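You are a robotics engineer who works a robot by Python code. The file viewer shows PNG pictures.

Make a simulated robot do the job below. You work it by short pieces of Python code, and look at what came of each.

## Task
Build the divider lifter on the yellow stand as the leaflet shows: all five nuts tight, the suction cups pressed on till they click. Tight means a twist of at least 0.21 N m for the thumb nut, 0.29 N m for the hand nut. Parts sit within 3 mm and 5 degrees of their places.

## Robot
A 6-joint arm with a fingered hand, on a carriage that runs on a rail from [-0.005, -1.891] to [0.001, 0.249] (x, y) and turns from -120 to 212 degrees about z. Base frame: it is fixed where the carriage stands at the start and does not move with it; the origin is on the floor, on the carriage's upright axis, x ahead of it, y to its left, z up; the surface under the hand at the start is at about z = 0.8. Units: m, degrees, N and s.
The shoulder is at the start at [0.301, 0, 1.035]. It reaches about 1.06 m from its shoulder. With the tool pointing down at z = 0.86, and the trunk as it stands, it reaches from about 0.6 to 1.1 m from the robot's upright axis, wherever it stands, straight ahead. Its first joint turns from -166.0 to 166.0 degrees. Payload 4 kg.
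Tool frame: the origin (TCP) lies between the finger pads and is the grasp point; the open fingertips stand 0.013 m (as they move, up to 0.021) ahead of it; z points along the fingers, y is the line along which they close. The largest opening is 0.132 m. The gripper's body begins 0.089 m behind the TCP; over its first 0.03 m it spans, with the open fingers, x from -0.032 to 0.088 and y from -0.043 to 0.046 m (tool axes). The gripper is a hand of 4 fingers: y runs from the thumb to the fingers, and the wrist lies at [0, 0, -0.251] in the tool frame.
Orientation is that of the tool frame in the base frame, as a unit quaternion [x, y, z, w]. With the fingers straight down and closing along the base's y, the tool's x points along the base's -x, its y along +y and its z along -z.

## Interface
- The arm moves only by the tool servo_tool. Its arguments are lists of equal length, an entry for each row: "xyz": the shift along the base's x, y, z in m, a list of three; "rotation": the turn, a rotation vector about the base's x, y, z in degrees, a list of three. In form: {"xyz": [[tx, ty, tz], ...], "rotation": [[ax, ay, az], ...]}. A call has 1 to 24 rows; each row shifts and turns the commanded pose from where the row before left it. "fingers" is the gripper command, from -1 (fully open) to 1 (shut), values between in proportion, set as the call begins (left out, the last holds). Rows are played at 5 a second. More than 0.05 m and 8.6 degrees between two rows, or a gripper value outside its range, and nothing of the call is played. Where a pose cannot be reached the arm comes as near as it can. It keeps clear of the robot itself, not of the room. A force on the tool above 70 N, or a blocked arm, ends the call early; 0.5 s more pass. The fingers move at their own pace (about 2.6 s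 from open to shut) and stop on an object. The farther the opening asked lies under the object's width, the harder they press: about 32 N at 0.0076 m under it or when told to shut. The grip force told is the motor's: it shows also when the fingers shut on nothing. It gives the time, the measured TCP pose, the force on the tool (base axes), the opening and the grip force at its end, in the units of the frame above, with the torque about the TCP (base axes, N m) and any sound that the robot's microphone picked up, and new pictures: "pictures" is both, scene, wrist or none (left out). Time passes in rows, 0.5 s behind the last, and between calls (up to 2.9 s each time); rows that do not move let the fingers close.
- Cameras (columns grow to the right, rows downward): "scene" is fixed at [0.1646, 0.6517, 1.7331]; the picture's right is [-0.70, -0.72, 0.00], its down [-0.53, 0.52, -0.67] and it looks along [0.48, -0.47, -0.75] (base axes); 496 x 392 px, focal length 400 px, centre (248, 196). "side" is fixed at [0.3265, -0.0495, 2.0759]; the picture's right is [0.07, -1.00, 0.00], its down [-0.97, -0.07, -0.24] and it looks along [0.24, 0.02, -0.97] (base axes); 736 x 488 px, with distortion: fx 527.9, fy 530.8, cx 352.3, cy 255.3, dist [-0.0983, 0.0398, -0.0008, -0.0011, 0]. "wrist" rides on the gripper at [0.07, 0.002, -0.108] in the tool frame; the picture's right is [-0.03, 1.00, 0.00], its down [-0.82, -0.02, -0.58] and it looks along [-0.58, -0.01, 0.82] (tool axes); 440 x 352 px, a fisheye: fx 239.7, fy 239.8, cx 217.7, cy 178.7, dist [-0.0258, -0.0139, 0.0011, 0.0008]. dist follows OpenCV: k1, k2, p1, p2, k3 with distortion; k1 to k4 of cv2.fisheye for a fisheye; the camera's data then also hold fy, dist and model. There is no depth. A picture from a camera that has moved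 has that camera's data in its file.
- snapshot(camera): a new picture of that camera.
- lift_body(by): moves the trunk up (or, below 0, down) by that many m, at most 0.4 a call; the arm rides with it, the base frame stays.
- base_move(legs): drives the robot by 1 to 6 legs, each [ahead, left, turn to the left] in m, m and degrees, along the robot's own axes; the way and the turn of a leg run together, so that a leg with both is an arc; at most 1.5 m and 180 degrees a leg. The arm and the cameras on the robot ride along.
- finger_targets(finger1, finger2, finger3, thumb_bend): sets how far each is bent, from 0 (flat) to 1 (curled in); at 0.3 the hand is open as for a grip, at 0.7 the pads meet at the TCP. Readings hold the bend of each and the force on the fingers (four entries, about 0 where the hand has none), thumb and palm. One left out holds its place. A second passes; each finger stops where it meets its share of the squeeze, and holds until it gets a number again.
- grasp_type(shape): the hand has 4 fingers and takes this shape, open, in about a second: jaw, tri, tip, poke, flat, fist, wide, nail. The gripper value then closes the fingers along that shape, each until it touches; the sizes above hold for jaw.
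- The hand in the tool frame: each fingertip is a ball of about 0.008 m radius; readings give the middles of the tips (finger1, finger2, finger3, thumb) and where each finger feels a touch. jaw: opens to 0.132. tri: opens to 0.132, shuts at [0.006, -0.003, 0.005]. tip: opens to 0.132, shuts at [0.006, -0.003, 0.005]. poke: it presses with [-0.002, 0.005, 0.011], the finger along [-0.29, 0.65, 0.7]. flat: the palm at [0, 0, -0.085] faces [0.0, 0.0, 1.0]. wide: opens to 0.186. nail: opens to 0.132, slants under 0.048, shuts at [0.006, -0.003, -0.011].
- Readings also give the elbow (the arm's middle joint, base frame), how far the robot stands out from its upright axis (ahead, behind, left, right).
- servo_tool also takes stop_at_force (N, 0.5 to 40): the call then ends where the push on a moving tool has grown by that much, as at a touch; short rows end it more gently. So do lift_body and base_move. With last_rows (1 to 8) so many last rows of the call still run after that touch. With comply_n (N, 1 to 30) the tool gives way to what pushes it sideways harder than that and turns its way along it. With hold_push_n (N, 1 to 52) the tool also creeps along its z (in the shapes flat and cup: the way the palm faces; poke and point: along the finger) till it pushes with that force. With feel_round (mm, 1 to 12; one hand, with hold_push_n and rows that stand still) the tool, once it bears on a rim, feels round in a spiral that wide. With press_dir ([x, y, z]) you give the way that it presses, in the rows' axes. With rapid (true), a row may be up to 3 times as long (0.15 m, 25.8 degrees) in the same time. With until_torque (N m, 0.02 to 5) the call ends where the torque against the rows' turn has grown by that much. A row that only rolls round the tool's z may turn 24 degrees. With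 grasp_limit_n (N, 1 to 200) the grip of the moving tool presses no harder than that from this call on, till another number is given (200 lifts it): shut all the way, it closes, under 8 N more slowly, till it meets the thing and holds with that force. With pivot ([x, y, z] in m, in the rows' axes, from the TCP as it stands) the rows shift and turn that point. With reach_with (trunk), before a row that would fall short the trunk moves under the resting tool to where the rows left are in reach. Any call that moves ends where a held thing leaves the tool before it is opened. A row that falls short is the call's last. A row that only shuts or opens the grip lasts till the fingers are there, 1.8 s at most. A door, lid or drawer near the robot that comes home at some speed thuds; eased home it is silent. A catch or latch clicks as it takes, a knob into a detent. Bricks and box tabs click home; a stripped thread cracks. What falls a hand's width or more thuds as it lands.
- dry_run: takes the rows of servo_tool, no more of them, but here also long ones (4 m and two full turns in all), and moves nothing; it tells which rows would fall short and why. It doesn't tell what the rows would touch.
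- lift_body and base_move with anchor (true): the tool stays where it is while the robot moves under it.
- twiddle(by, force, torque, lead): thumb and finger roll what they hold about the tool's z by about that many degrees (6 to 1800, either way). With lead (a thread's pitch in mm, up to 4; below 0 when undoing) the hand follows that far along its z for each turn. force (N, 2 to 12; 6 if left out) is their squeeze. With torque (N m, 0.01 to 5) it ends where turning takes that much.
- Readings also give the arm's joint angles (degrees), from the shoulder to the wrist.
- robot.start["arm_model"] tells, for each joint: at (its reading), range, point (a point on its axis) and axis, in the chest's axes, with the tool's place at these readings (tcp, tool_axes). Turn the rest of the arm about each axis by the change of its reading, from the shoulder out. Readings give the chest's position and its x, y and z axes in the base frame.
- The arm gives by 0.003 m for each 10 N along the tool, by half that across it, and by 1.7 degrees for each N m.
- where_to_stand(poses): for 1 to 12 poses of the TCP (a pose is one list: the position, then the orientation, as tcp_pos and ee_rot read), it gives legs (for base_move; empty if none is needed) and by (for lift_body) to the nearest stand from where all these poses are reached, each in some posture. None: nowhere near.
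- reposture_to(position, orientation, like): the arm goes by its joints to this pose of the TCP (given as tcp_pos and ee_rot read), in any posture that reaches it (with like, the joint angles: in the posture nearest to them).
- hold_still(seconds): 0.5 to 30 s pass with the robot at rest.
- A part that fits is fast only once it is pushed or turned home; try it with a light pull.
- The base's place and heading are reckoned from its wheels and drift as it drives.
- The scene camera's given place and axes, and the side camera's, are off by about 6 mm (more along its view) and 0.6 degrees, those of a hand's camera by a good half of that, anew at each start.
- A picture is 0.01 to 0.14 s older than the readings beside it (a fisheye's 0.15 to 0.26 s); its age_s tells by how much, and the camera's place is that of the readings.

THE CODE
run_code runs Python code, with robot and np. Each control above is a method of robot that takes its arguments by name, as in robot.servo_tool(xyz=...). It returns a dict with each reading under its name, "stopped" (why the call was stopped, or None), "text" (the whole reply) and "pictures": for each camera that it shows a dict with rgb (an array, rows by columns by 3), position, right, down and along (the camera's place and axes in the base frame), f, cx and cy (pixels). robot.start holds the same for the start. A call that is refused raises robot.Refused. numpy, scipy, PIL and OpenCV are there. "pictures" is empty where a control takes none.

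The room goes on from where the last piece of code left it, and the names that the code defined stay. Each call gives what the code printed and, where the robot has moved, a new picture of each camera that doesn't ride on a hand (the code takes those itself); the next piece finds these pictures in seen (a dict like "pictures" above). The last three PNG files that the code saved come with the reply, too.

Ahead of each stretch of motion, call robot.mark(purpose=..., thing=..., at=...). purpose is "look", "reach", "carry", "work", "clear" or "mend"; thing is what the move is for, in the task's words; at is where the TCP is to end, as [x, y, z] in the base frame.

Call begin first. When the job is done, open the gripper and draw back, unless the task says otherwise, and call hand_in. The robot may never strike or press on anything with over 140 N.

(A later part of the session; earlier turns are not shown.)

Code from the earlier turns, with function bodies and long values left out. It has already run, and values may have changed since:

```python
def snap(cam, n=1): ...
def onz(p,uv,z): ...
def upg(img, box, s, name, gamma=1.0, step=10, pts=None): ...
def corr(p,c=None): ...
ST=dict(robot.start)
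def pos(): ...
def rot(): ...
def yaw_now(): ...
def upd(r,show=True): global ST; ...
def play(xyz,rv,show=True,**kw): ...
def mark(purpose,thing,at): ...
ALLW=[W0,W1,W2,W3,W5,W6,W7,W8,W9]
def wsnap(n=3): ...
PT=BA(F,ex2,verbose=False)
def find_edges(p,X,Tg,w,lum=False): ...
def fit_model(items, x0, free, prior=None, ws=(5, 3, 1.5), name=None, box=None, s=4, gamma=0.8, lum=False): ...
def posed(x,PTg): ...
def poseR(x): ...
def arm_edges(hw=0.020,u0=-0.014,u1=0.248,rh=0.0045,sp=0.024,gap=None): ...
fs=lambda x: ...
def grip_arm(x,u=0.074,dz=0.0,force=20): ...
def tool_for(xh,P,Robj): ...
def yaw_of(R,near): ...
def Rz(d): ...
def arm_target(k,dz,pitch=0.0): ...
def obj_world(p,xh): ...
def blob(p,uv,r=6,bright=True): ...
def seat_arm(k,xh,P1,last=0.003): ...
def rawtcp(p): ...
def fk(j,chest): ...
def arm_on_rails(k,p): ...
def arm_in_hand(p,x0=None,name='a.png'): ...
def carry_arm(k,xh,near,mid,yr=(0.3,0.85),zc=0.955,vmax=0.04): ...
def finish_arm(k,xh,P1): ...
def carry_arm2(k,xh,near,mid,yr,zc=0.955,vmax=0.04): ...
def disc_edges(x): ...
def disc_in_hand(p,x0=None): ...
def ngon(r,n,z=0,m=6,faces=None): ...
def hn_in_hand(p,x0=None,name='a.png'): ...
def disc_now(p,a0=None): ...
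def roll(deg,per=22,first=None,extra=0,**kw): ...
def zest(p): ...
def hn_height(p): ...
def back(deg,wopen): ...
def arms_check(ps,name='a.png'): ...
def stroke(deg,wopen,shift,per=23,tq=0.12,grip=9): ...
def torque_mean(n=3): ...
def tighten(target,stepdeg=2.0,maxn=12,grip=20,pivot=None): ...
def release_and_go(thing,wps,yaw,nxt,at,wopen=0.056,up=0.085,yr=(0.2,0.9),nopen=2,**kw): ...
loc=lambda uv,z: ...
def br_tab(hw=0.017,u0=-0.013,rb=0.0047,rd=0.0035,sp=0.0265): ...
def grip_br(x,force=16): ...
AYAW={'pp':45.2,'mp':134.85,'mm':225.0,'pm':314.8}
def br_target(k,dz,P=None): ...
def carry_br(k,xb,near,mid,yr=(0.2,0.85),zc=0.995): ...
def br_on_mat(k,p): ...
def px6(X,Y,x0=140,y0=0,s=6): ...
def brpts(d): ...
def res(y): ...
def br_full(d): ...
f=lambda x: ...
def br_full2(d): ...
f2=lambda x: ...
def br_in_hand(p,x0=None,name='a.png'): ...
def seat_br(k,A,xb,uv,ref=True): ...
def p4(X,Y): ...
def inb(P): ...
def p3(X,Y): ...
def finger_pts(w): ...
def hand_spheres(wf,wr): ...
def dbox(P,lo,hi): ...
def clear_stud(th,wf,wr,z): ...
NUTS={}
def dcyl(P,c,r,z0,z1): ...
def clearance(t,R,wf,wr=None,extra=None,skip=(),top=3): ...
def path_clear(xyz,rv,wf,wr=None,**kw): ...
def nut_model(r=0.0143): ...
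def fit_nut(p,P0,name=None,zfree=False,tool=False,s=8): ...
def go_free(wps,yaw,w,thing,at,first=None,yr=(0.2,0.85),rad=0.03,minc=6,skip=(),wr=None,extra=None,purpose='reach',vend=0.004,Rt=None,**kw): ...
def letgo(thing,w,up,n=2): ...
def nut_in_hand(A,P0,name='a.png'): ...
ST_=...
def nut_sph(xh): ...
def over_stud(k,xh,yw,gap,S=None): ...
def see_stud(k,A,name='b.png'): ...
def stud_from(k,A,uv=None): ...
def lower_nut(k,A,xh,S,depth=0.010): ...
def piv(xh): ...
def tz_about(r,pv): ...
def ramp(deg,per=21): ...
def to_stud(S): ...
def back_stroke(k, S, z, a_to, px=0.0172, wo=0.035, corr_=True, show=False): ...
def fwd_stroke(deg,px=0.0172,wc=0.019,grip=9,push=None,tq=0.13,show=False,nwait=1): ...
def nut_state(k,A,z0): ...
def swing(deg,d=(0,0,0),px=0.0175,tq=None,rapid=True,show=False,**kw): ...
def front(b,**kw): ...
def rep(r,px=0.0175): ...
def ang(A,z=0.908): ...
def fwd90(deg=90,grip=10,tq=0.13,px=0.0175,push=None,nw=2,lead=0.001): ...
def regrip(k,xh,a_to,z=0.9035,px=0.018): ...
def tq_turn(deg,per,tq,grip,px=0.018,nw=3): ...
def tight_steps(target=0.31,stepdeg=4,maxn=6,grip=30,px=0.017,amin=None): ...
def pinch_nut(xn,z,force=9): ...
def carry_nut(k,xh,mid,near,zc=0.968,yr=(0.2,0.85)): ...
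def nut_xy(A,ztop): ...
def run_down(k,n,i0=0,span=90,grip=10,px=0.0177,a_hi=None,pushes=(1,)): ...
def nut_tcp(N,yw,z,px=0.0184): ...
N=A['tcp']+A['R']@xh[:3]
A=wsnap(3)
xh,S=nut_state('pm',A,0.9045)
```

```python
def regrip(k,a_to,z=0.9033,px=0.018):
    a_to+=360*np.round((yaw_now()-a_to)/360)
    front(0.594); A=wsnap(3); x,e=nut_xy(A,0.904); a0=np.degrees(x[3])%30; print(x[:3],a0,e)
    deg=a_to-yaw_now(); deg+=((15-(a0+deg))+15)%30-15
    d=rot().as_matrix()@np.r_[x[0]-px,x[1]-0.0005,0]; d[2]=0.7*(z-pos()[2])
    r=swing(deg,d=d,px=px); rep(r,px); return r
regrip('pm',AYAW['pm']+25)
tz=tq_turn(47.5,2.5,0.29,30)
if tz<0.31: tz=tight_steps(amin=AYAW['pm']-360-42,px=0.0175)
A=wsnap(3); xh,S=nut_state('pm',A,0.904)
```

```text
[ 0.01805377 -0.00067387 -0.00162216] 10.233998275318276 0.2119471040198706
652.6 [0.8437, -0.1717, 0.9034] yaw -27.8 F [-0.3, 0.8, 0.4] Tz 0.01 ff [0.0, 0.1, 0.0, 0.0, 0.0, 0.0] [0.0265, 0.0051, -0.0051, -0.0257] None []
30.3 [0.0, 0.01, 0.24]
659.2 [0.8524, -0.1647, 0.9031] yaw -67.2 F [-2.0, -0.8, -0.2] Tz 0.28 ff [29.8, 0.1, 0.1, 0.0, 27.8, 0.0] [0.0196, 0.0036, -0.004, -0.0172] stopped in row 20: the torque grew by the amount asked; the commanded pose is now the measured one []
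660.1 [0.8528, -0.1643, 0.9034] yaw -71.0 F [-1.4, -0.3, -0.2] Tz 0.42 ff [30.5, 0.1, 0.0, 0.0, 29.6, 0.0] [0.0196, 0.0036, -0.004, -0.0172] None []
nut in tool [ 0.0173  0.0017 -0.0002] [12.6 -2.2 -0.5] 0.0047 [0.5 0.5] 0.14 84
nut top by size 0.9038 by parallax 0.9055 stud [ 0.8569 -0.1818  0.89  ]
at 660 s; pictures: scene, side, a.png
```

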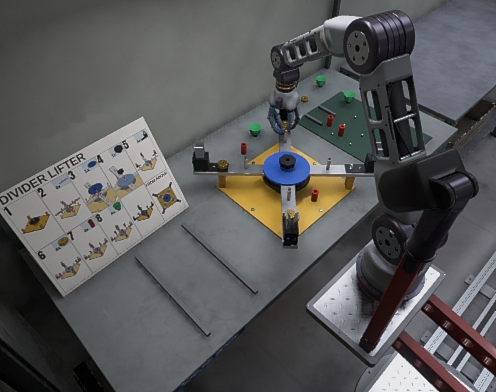

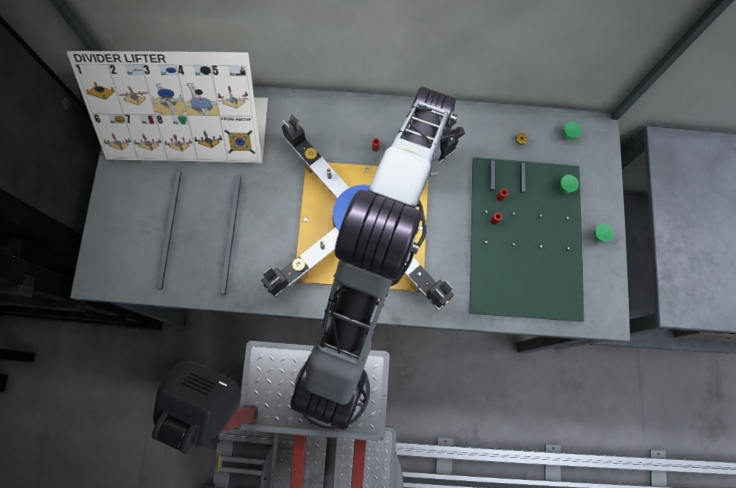

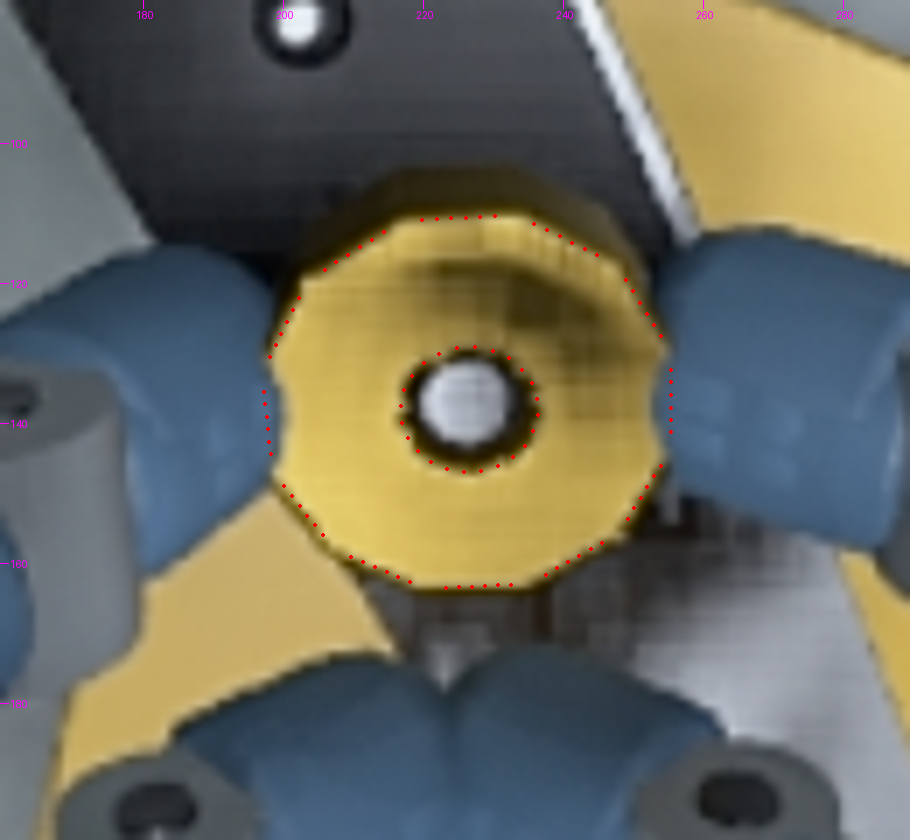

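```python
NUTS['pm']=0.42
p0=pos()
ok=go_free([[p0[0]-0.002,p0[1],0.96],[p0[0]-0.01,p0[1]-0.02,1.015]],yaw_now()+22,0.038,'thumb nut',[p0[0]-0.01,p0[1]-0.02,1.015],first=letgo('thumb nut',0.038,0.11),yr=(0.0,1.0),skip=('nutpm','tabpm','studpm','armpm'),minc=8,purpose='clear',vend=0.015)
if ok:
    mark('reach','thumb nut',[0.985,-0.463,0.815])
    r=upd(robot.base_move(legs=[[0,-0.30,0]])); print(r['robot x, y, heading'],r['chest position'],r['joint angles'])
    A=wsnap(3); upg(A['rgb'],(0,0,440,352),2,'b.png',0.7,step=20)
```

```text
every row is in reach 5 [('postpm', (14.4, 0)), ('blockpm', (34.9, 2)), ('jawpm', (38.3, 3))]
t 662.0 pos [0.8529, -0.1641, 0.9034] yaw -71.7 tilt [ 0.1 -0.2] F [0.2, -0.3, 0.0] T [0.02, -0.03, -0.02] w 0.0408 g 0.0 stop None
   | mean force: [-0.22, -0.46, 0.23]
   | joints allow a turn about the tool's z of: [20.0, -310.0]
[0.0, 0.0, 0.1, 0.0, 0.0, 0.1]
t 663.7 pos [0.843, -0.1838, 1.0144] yaw -49.7 tilt [ 0.  -0.3] F [0.2, -0.2, -1.2] T [-0.01, -0.02, 0.0] w 0.0401 g 0.0 stop None
   | joints allow a turn about the tool's z of: [50.0, -290.0]
t 665.8 pos [0.8427, -0.4861, 1.0149] yaw -49.4 tilt [ 0.1 -0.2] F [-0.1, 0.6, -0.2] T [0.0, 0.02, -0.02] w 0.0401 g 0.0 stop None
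[0.0017, -0.3056, 0.2] [0.3108, -0.3054, 0.9902] [19.0, 22.2, 0.0, 89.4, -0.1, 68.4, 120.8]
at 666 s; pictures: scene, side, b.png
```

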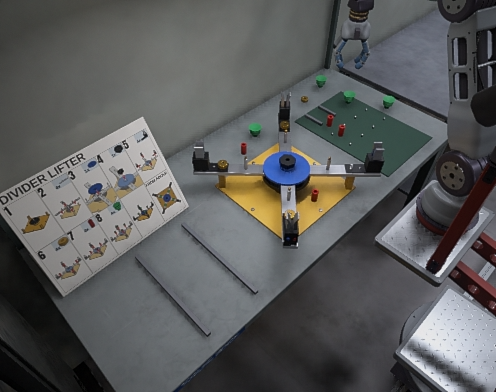

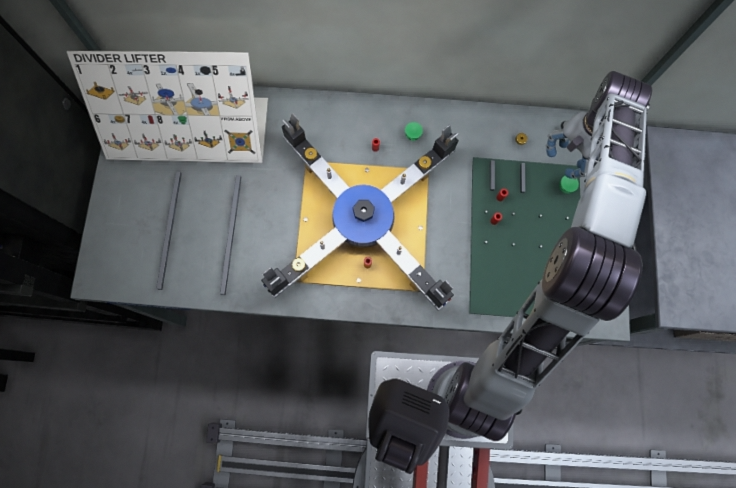

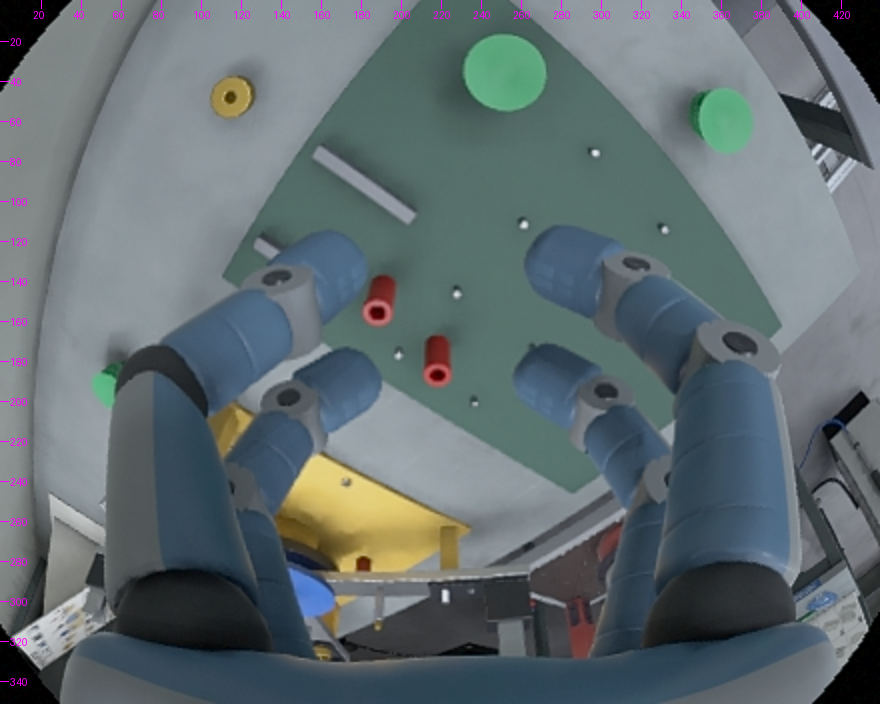

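```python
pc=corr(A)
for nm,uv,z in (('sl3',(188.3,155.5),0.8455),('sl4',(218.3,186.7),0.8455),('n4',(114.5,48),0.8165)):
    u=blob(A,uv,4,False); P=onz(pc,u,z); print(nm,np.round(P,4),np.round(P-PT[nm],4))
xn4=fit_nut(A,onz(pc,blob(A,(114.5,48),4,False),0.8165),'a.png')
S2=snap('side',3); S2['cam']='side'
print(onz(corr(S2),[(520,106),(400,94),(610,115)],0.8005))
for uv in ((413.5,130),(573,129.5),(569.5,183.5),(604.5,232.5)): print(np.round(onz(corr(S2),uv,0.836),4))
print(np.round(onz(corr(S2),(376,142),0.839),4))
upg(S2['rgb'],(350,100,640,260),4,'b.png',0.8,step=20)
```

```text
sl3 [ 0.8172 -0.3879  0.8455] [0.001  0.0017 0.    ]
sl4 [ 0.7533 -0.373   0.8455] [ 0.0009  0.0014 -0.    ]
n4 [ 0.9847 -0.444   0.8165] [ 0.0012  0.0009 -0.0009]
[ 0.9851 -0.4438  0.8165] ang 21.5 [0.0155 0.0043] 0.19 64
[[ 1.08649417 -0.44828146  0.8005    ]
 [ 1.09479619 -0.11956094  0.8005    ]
 [ 1.08281853 -0.69993866  0.8005    ]]
[ 0.9717 -0.1575  0.836 ]
[ 1.0096 -0.5782  0.836 ]
[ 0.8569 -0.563   0.836 ]
[ 0.7338 -0.6493  0.836 ]
[ 0.929  -0.0627  0.839 ]
at 666 s; pictures: a.png, b.png
```

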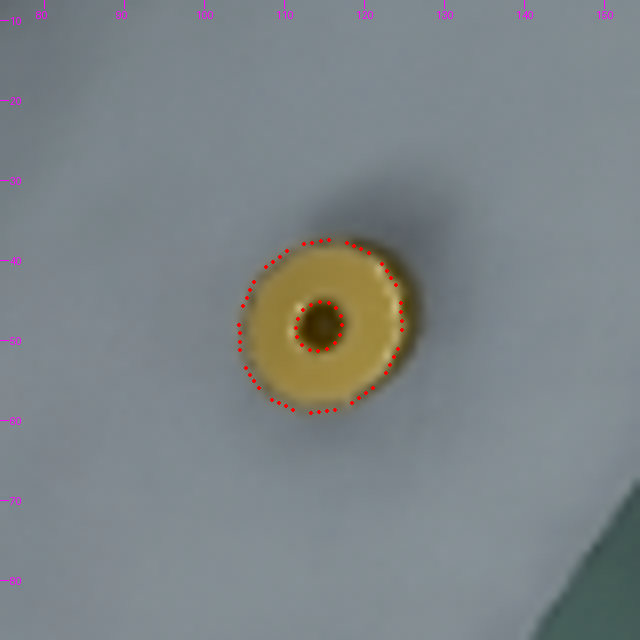

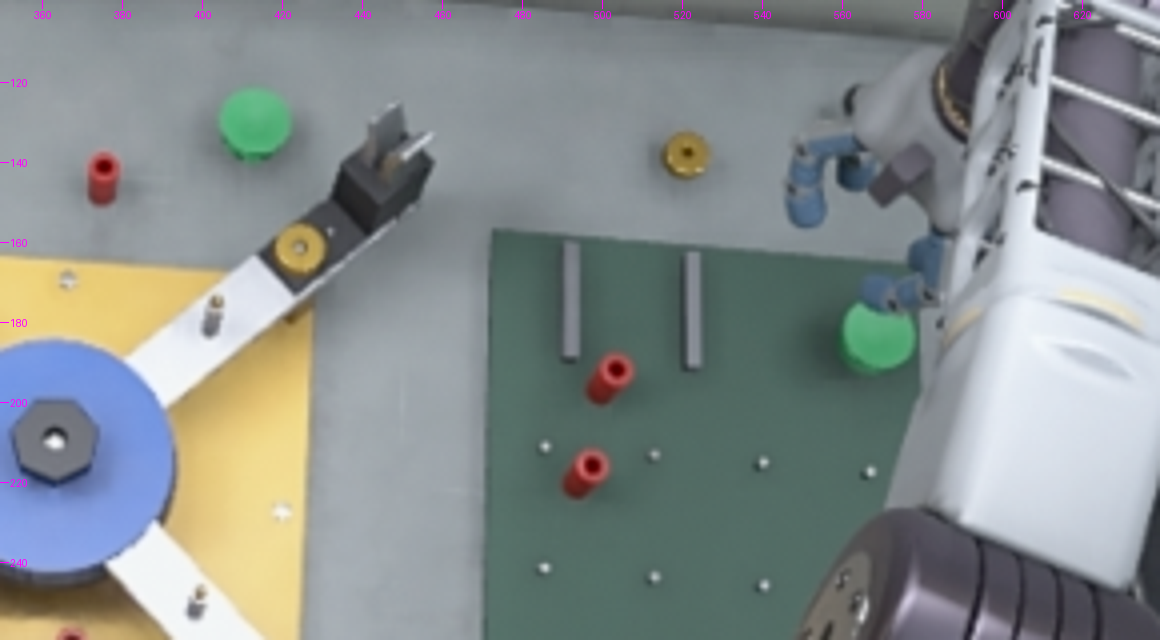

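```python
N=xn4[:3]; G=nut_tcp(N,96.5,0.815)
ok=go_free([G+[0,0,0.075],G+[0,0,0.03]],96.5,0.039,'thumb nut',G,yr=(0,0.92),minc=10,rad=0.04)
if ok:
    A=wsnap(4); xn=fit_nut(A,N,'a.png'); upg(A['rgb'],(0,0,440,352),2,'b.png',0.7,step=20)
```

```text
every row is in reach 20 [('blockpm', (132.7, 19)), ('jawpm', (142.7, 17)), ('armpm', (155.9, 12))]
t 670.3 pos [0.9852, -0.4628, 0.8442] yaw 96.3 tilt [0.1 0.1] F [-0.2, 1.0, -0.5] T [0.01, -0.03, -0.01] w 0.0401 g 0.0 stop None
   | joints allow a turn about the tool's z of: [190.0, -150.0]
[ 0.9848 -0.4457  0.8165] ang 21.3 [0.0146 0.0046] 0.11 64
at 670 s; pictures: scene, side, a.png, b.png
```

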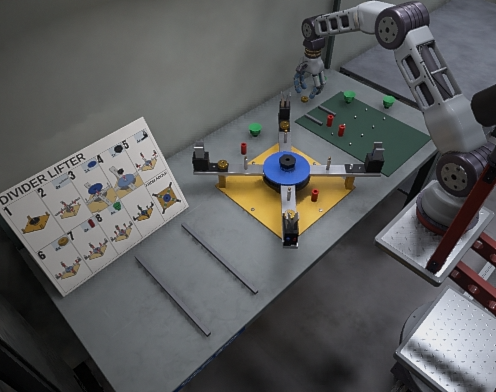

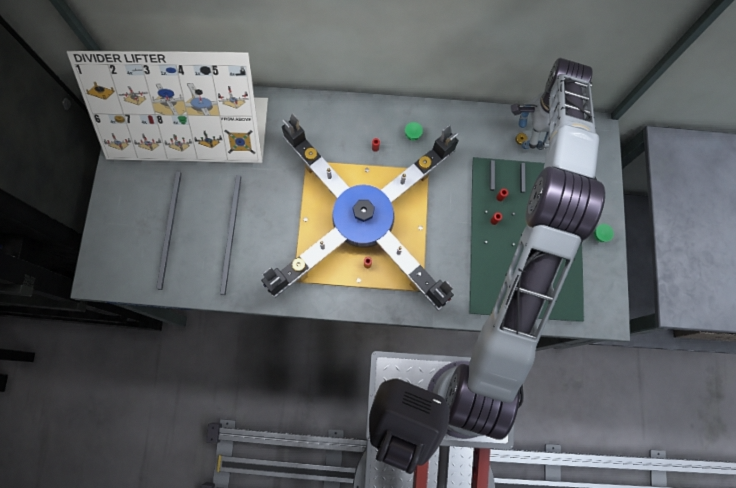

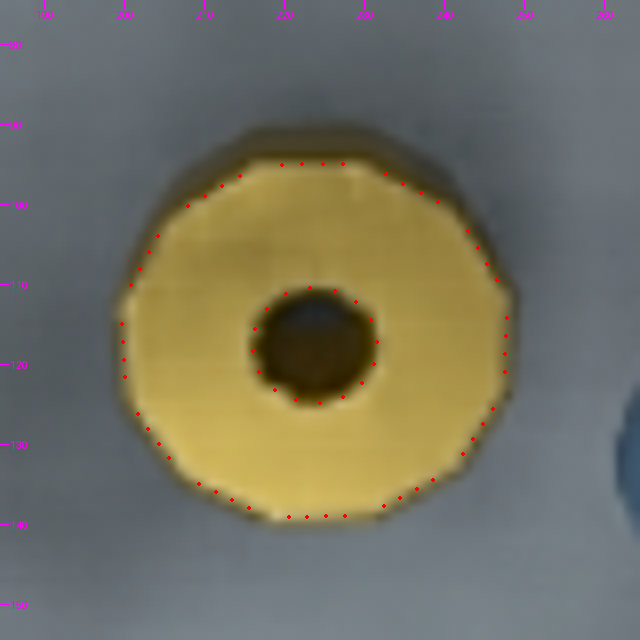

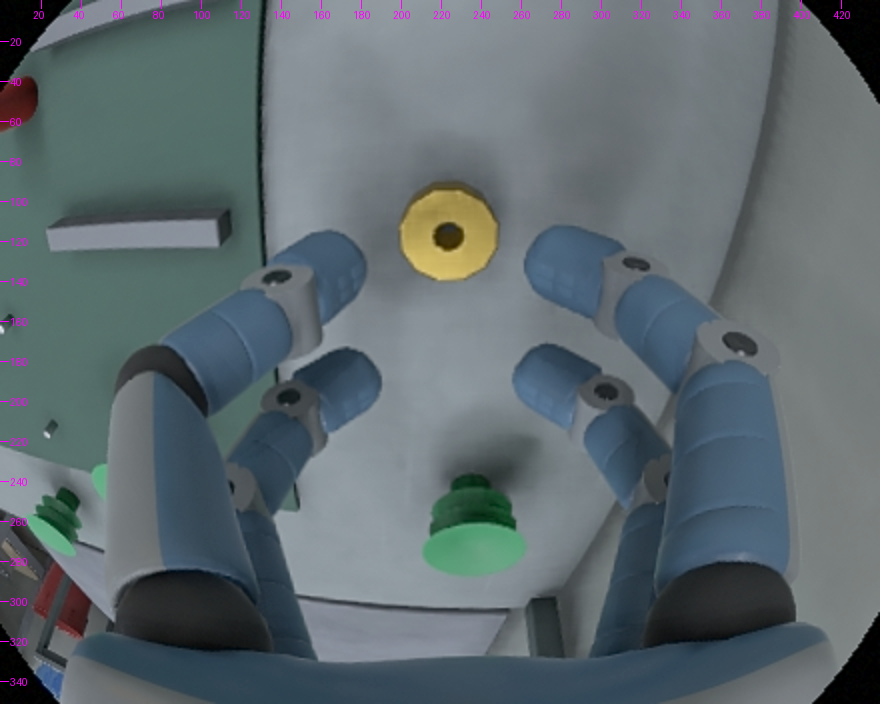

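```python
ST_['mm']=np.array([0.5828,-0.1795])
A,xh=pinch_nut(xn,0.815)
if ST['finger forces'][0]>5 and abs(xh[0]-0.018)<0.003:
    A,xh=carry_nut('mm',xh,[[0.70,-0.225,0.968]],270,zc=0.965,yr=(0.04,0.9))
```

```text
t 671.5 pos [0.9873, -0.4641, 0.8161] yaw 96.3 tilt [-0.2 -0. ] F [-0.4, 0.6, -0.2] T [0.03, 0.02, -0.03] w 0.0401 g 0.1 stop None
   | joints allow a turn about the tool's z of: [190.0, -150.0]
t 673.8 pos [0.9875, -0.4642, 0.8161] yaw 96.3 tilt [0. 0.] F [-0.1, -0.1, -0.4] T [0.05, 0.01, -0.01] w 0.016 g 9.4 stop None
   | mean force: [0.0, -0.04, -0.16]
   | touch: [[0.0191, 0.0148, 0.0053], -, -, [0.0176, -0.0137, 0.0051]]
   | joints allow a turn about the tool's z of: [190.0, -150.0]
[[0.0179, 0.0199, 0.005], [-0.0179, 0.0058, 0.0051], [-0.0181, -0.0067, 0.0048], [0.0175, -0.0187, 0.0055]] [6.9, 0.0, 0.1, 0.1, 7.1, 0.0]
nut in tool [ 0.0176  0.     -0.001 ] [12.4 -1.1 -1.2] 0.0046 [0.4 0.4] 0.1 96
every row is in reach 26 [('blockmm', (10.5, 25)), ('jawmm', (20.5, 23)), ('postmm', (38.6, 21)), ('jawpm', (62.0, 11))]
t 677.0 pos [0.7988, -0.3069, 0.9604] yaw 200.4 tilt [ 0.2 -0.4] F [-0.7, -0.4, -1.1] T [0.01, 0.01, 0.02] w 0.0155 g 8.8 stop None
   | touch: [[0.0184, 0.0146, 0.0051], -, -, [0.0183, -0.0134, 0.0052]]
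   | joints allow a turn about the tool's z of: [280.0, -60.0]
t 680.1 pos [0.5833, -0.1611, 0.9217] yaw 270.0 tilt [0.2 0.1] F [0.2, 0.4, -0.2] T [0.04, 0.0, 0.0] w 0.0155 g 8.5 stop None
   | touch: [[0.0187, 0.0149, 0.0048], -, -, [0.0185, -0.0129, 0.0041]]
   | joints allow a turn about the tool's z of: [320.0, -20.0]
[7.2, 0.1, 0.1, 0.0, 7.3, 0.0] [-27.6, -3.3, 0.0, 139.2, 0.0, 43.9, -152.1]
nut in tool [0.017  0.0003 0.0005] [11.9 -1.  -0.2] 0.0047 [0.5 0.5] 0.18 88
(array([ 0.58391958, -0.18054934,  0.89      ]), array([252.90405059,  83.10338804])) [ 0.58261635 -0.17897429  0.92124823]
at 680 s; pictures: scene, side, a.png, b.png
```

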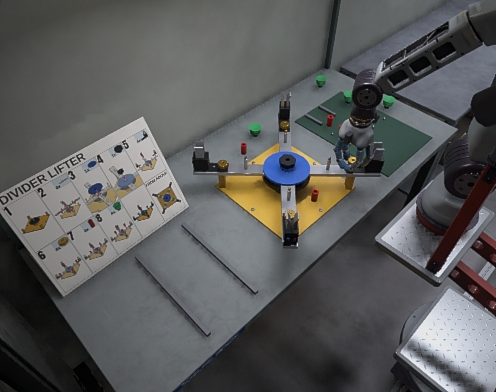

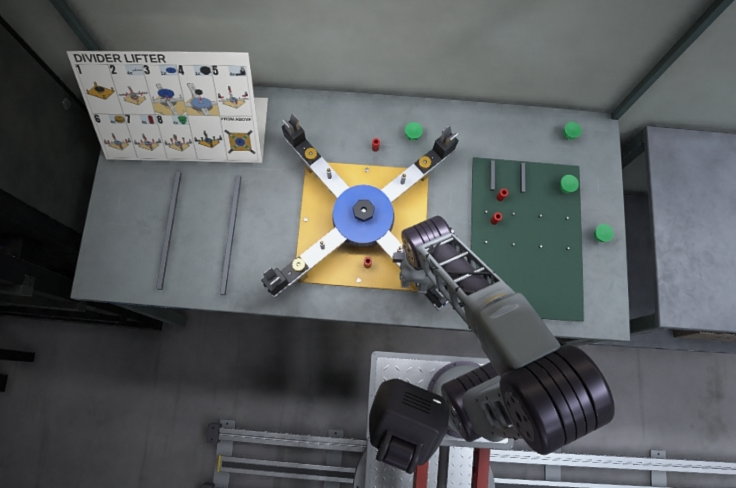

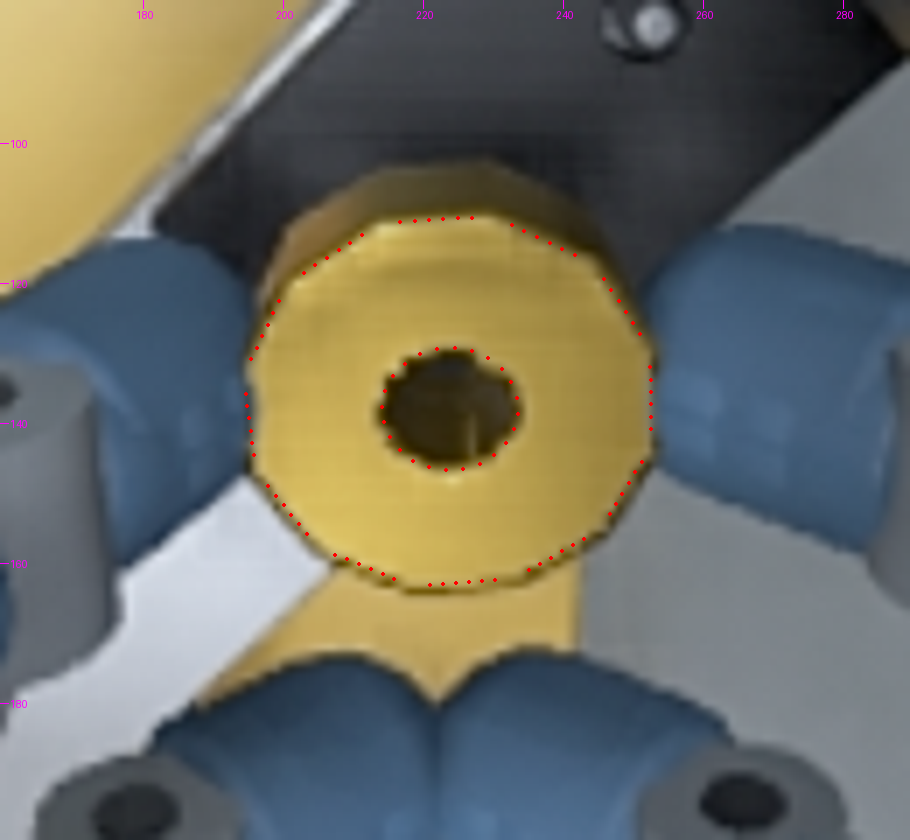

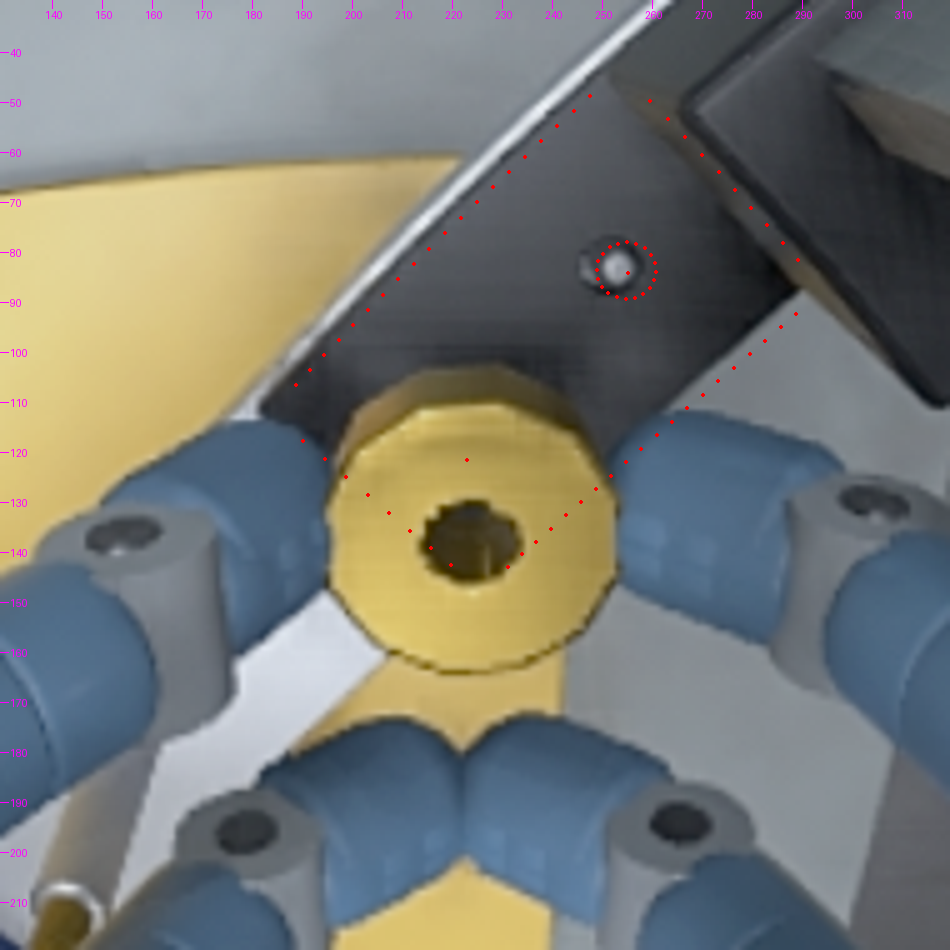

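```python
S,uv=stud_from('mm',A); ST_['mm']=S[:2].copy()
A,xh=lower_nut('mm',A,xh,S,depth=0.0105)
N=A['tcp']+A['R']@xh[:3]
if N[2]<0.912:
    mark('work','thumb nut',over_stud('mm',xh,AYAW['mm']-45,-0.009))
    r=play(np.zeros((11,3)),[[0,0,-8.15]]*11,pivot=piv(xh),hold_push_n=2,until_torque=0.15,show=False); rep(r,xh[0])
    A=wsnap(3); xh,S=nut_state('mm',A,0.909)
```

```text
shift [ 0.00130324 -0.00157504  0.        ] gap 0.004248225545290474
t 682.4 pos [0.5848, -0.1644, 0.9085] yaw 270.0 tilt [0.2 0.1] F [-1.8, -0.1, -0.3] T [0.08, 0.01, -0.06] w 0.0153 g 8.4 stop None
   | touch: [[0.0198, 0.0153, 0.0052], -, -, [0.0178, -0.0125, 0.0046]]
   | joints allow a turn about the tool's z of: [320.0, -20.0]
[-1.99, 0.78, -1.51] [8.6, 0.0, 0.0, 0.0, 6.6, 0.0]
nut in tool [0.017  0.001  0.0007] [11.8 -2.5  0.5] 0.0047 [0.5 0.5] 0.17 90
nut top [ 0.58361513 -0.18054617  0.90768783] on stud by 0.009312173268643309 stud (array([ 0.58360467, -0.18172675,  0.89      ]), array([259.77788456,  89.45798401]))
685.6 [0.5996, -0.1819, 0.9078] yaw 180.3 F [-0.5, -1.7, 0.7] Tz 0.00 ff [7.6, 0.0, 0.0, 0.0, 8.3, 0.0] [0.0199, 0.0058, -0.0067, -0.0182] None []
nut in tool [ 0.0176  0.0007 -0.002 ] [10.1 -2.2 -1.4] 0.0045 [0.5 0.6] 0.24 93
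nut top by size 0.9105 by parallax 0.9111 stud [ 0.5831 -0.1807  0.89  ]
at 686 s; pictures: scene, side, a.png
```

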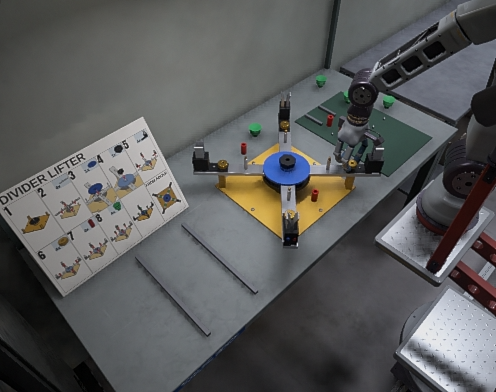

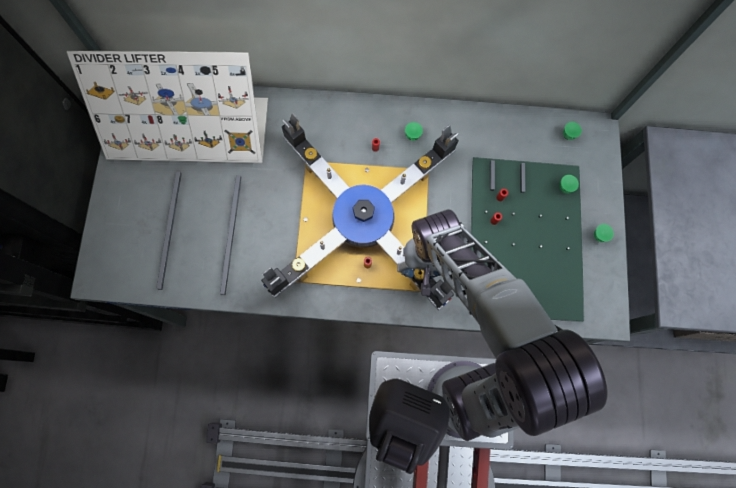

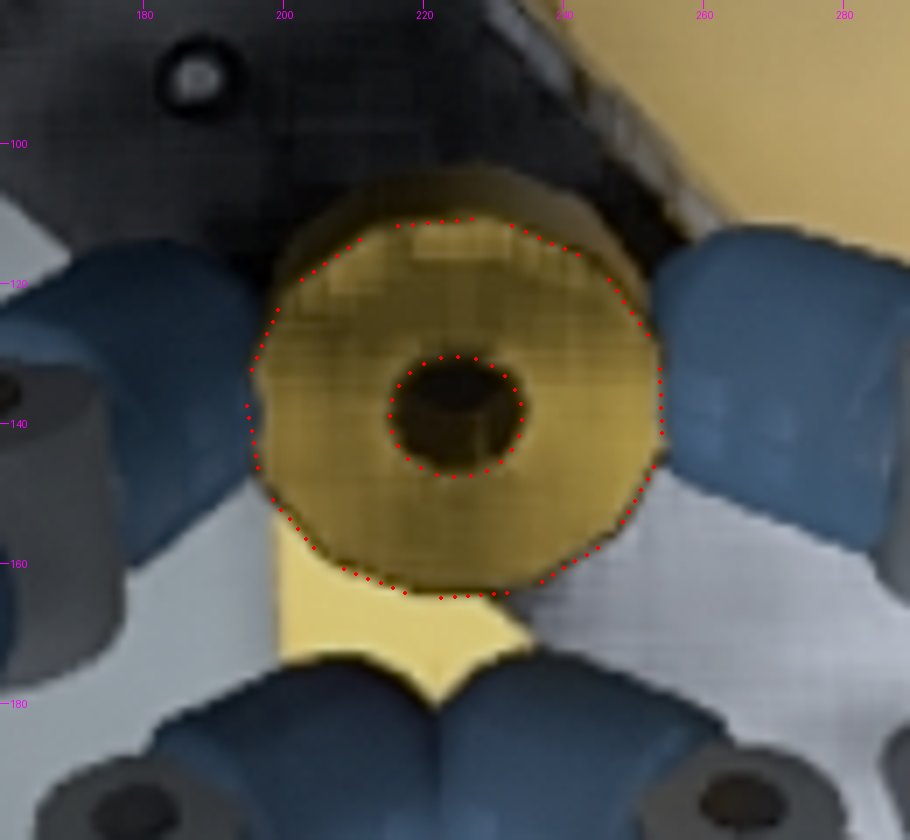

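```python
print(run_down('mm',9,1))
A=wsnap(3); xh,S=nut_state('mm',A,0.907)
ps=ALLW[-1]
```

```text
1 [-0.5 -0.3] a 9 691.6 [0.6004, -0.1813, 0.9026] yaw 180.2 F [0.1, -1.6, 2.1] Tz 0.03 ff [8.8, 0.1, 0.0, 0.1, 9.9, 0.0] [0.0203, 0.0058, -0.0067, -0.0177] None []
2 [0.1 0.2] a 5 696.6 [0.6, -0.1813, 0.903] yaw 179.8 F [0.4, -0.1, 0.5] Tz 0.02 ff [9.1, 0.0, 0.0, 0.0, 9.5, 0.0] [0.0211, 0.0058, -0.0048, -0.0181] None []
3 [0.8 0.1] a 29 700.9 [0.6013, -0.1805, 0.9063] yaw 180.2 F [0.0, 0.0, -0.2] Tz 0.04 ff [9.3, 0.0, 0.1, 0.0, 9.2, 0.1] [0.0202, 0.0044, -0.0047, -0.0197] None []
4 [-0.2 -0.1] a 27 705.3 [0.5999, -0.182, 0.9071] yaw 179.9 F [-0.1, 0.3, 0.1] Tz 0.04 ff [8.7, 0.1, 0.0, 0.0, 8.5, 0.0] [0.0203, 0.0047, -0.005, -0.0193] None []
5 [-0.6 -0.3] a 27 710.4 [0.6011, -0.1807, 0.9059] yaw 180.0 F [2.0, -1.6, -1.0] Tz 0.04 ff [7.4, 0.0, 0.1, 0.0, 9.7, 0.0] [0.0206, 0.0047, -0.005, -0.0192] None []
6 [-1.  -0.7] a 26 715.3 [0.6019, -0.1825, 0.9078] yaw 179.9 F [3.5, -0.3, 1.4] Tz 0.04 ff [8.0, 0.1, 0.0, 0.0, 8.6, 0.0] [0.0198, 0.0047, -0.0051, -0.0179] None []
7 [-0.4  0. ] a 27 719.9 [0.601, -0.1817, 0.9056] yaw 179.8 F [1.3, -2.5, 1.6] Tz 0.06 ff [4.7, 0.1, 0.0, 0.0, 7.1, 0.0] [0.0208, 0.005, -0.0065, -0.02] None []
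8 [-0.2 -0.6] a 11 724.3 [0.6026, -0.1814, 0.9047] yaw 179.8 F [3.5, -3.6, 0.5] Tz 0.01 ff [6.5, 0.1, 0.0, 0.0, 9.5, 0.0] [0.0203, 0.0049, -0.0049, -0.019] None []
9 [ 0.2 -1.4] a 24 728.9 [0.6018, -0.1825, 0.9046] yaw 179.5 F [-3.3, 2.2, 2.0] Tz 0.01 ff [11.1, 0.0, 0.0, 0.0, 7.8, 0.0] [0.0209, 0.0049, -0.0049, -0.018] None []
None
nut in tool [ 0.0185  0.0012 -0.002 ] [10.4 -1.3  0.3] 0.0046 [0.6 0.6] 0.33 96
nut top by size 0.9069 by parallax 0.9118 stud [ 0.5816 -0.1787  0.89  ]
at 729 s; pictures: scene, side, a.png
```

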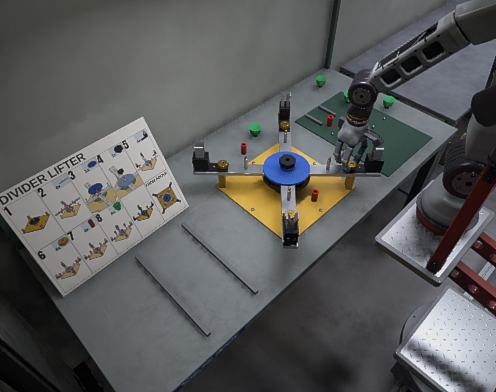

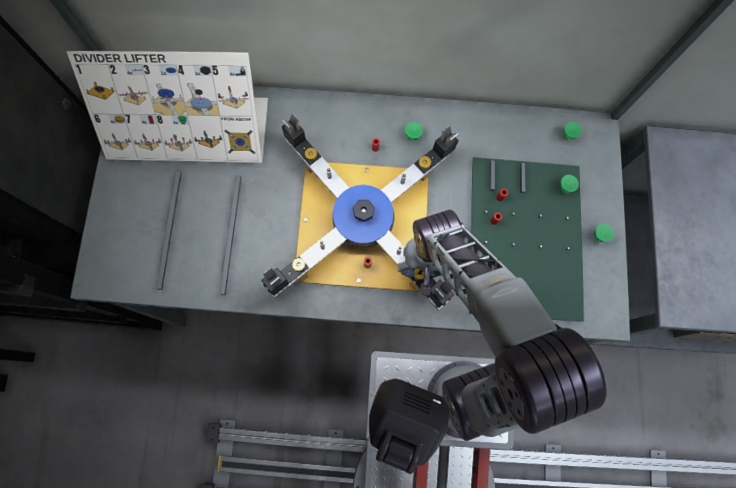

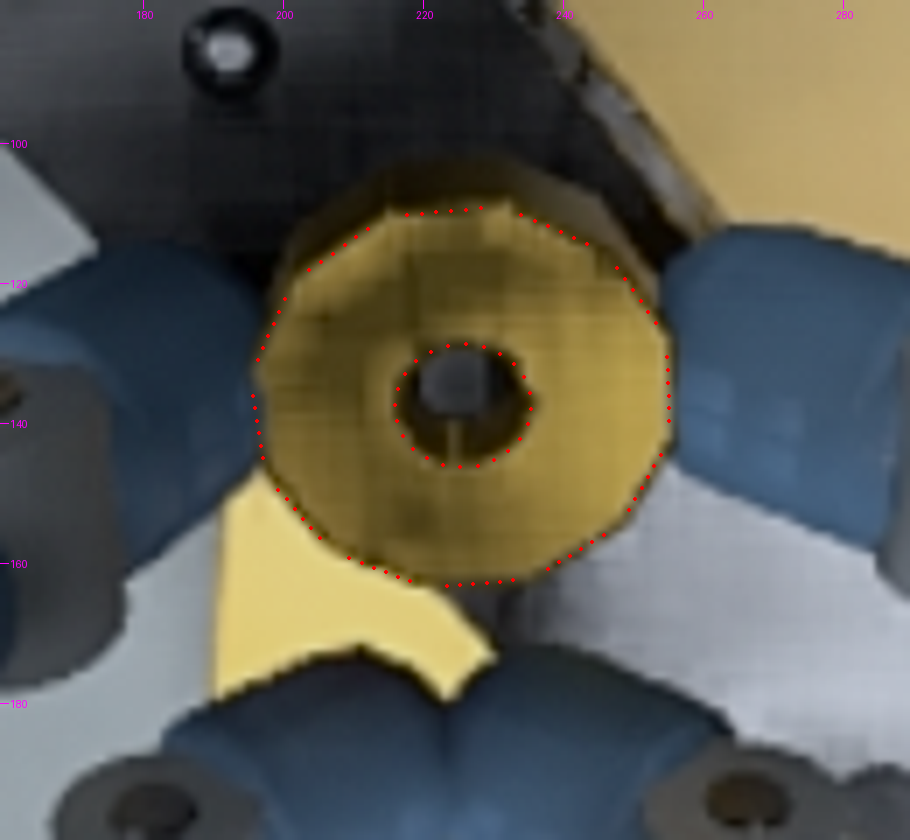

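```python
print(run_down('mm',13,10))
A=wsnap(3); xh,S=nut_state('mm',A,0.9045)
```

```text
10 [0.9 1.1] a 12 734.0 [0.5997, -0.1811, 0.9049] yaw 179.8 F [2.2, -1.6, 0.4] Tz 0.01 ff [7.6, 0.0, 0.0, 0.0, 8.9, 0.0] [0.0199, 0.0049, -0.0049, -0.0193] None []
11 [-0.4 -0.5] a 11 738.3 [0.6016, -0.1813, 0.9036] yaw 179.8 F [-0.1, 2.0, 0.9] Tz 0.02 ff [9.6, 0.1, 0.0, 0.0, 7.8, 0.0] [0.0194, 0.0051, -0.0047, -0.0194] None []
12 [0.  0.1] a 14 742.8 [0.6022, -0.1811, 0.9037] yaw 180.0 F [1.8, -1.1, 0.9] Tz 0.02 ff [8.7, 0.0, 0.0, 0.1, 10.4, 0.0] [0.0196, 0.0068, -0.0047, -0.0191] None []
13 [-0.  -0.9] a 10 747.2 [0.6007, -0.1816, 0.9034] yaw 180.1 F [-1.2, 0.8, 0.9] Tz 0.02 ff [9.0, 0.0, 0.0, 0.0, 8.3, 0.1] [0.02, 0.0053, -0.0047, -0.0181] None []
14 [-0.  0.] a 4 751.8 [0.6016, -0.1813, 0.9037] yaw 179.7 F [1.0, -1.9, -0.2] Tz 0.02 ff [8.7, 0.0, 0.1, 0.0, 10.1, 0.1] [0.0205, 0.0053, -0.0047, -0.0191] None []
15 [ 0.2 -0.3] a 29 756.3 [0.6009, -0.1816, 0.9039] yaw 179.8 F [0.7, 1.7, 0.1] Tz 0.00 ff [9.1, 0.1, 0.0, 0.1, 7.5, 0.0] [0.02, 0.0051, -0.0048, -0.0192] None []
16 [ 0.1 -0.1] a 27 760.6 [0.6021, -0.1821, 0.9045] yaw 180.1 F [-0.1, 0.9, -0.7] Tz 0.04 ff [8.5, 0.1, 0.1, 0.0, 8.0, 0.0] [0.0205, 0.0051, -0.0064, -0.0182] None []
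17 [ 0.3 -0.1] a 24 765.1 [0.6016, -0.1803, 0.9025] yaw 180.0 F [0.0, 0.6, -0.1] Tz 0.12 ff [8.6, 0.1, 0.0, 0.0, 8.2, 0.1] [0.0194, 0.0056, -0.0048, -0.0189] None []
seat
nut in tool [ 0.0188  0.0003 -0.0014] [23.7 -2.7  0.1] 0.0045 [0.6 0.6] 0.26 93
nut top by size 0.9044 by parallax 0.9057 stud [ 0.5826 -0.1796  0.89  ]
at 765 s; pictures: scene, side, a.png
```

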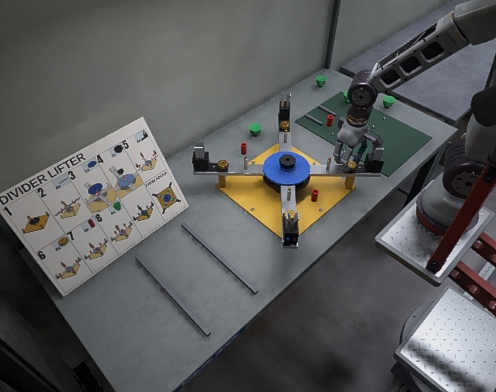

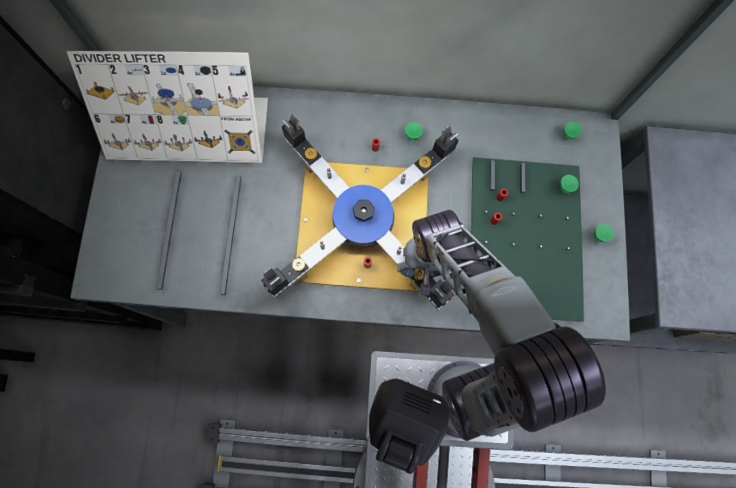

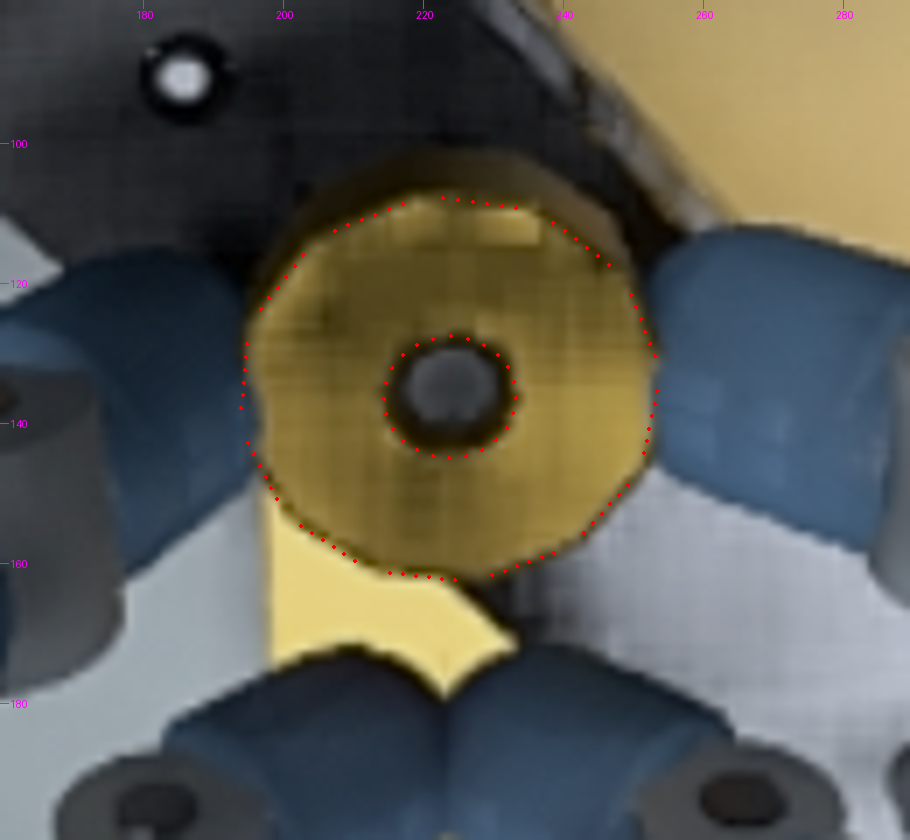

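```python
regrip('mm',AYAW['mm']+29)
tz=tq_turn(52.5,2.5,0.29,30)
if tz<0.31 and ST['stopped']: tz=tight_steps(amin=AYAW['mm']-43,px=0.0175,stepdeg=3)
A=wsnap(3); xh,S=nut_state('mm',A,0.904)
```

```text
[ 0.01869474  0.00049189 -0.00101233] 20.16231183098081 0.31784596689383304
767.5 [0.5858, -0.1625, 0.9029] yaw 265.1 F [-0.2, 0.7, -0.1] Tz 0.01 ff [0.0, 0.1, 0.0, 0.0, 0.1, 0.0] [0.0261, 0.0056, -0.0048, -0.0268] None []
29.9 [-0.04, 0.05, 0.31]
773.1 [0.595, -0.1665, 0.9026] yaw 234.2 F [-1.8, 1.6, 0.3] Tz 0.35 ff [31.0, 0.0, 0.1, 0.0, 29.2, 0.0] [0.0199, 0.0047, -0.0038, -0.0179] stopped in row 17: the torque grew by the amount asked; the commanded pose is now the measured one []
nut in tool [ 0.0177  0.001  -0.0007] [ 9.6 -1.7 -1.2] 0.0047 [0.5 0.5] 0.13 87
nut top by size 0.9033 by parallax 0.9049 stud [ 0.5834 -0.1803  0.89  ]
at 773 s; pictures: scene, side, a.png
```

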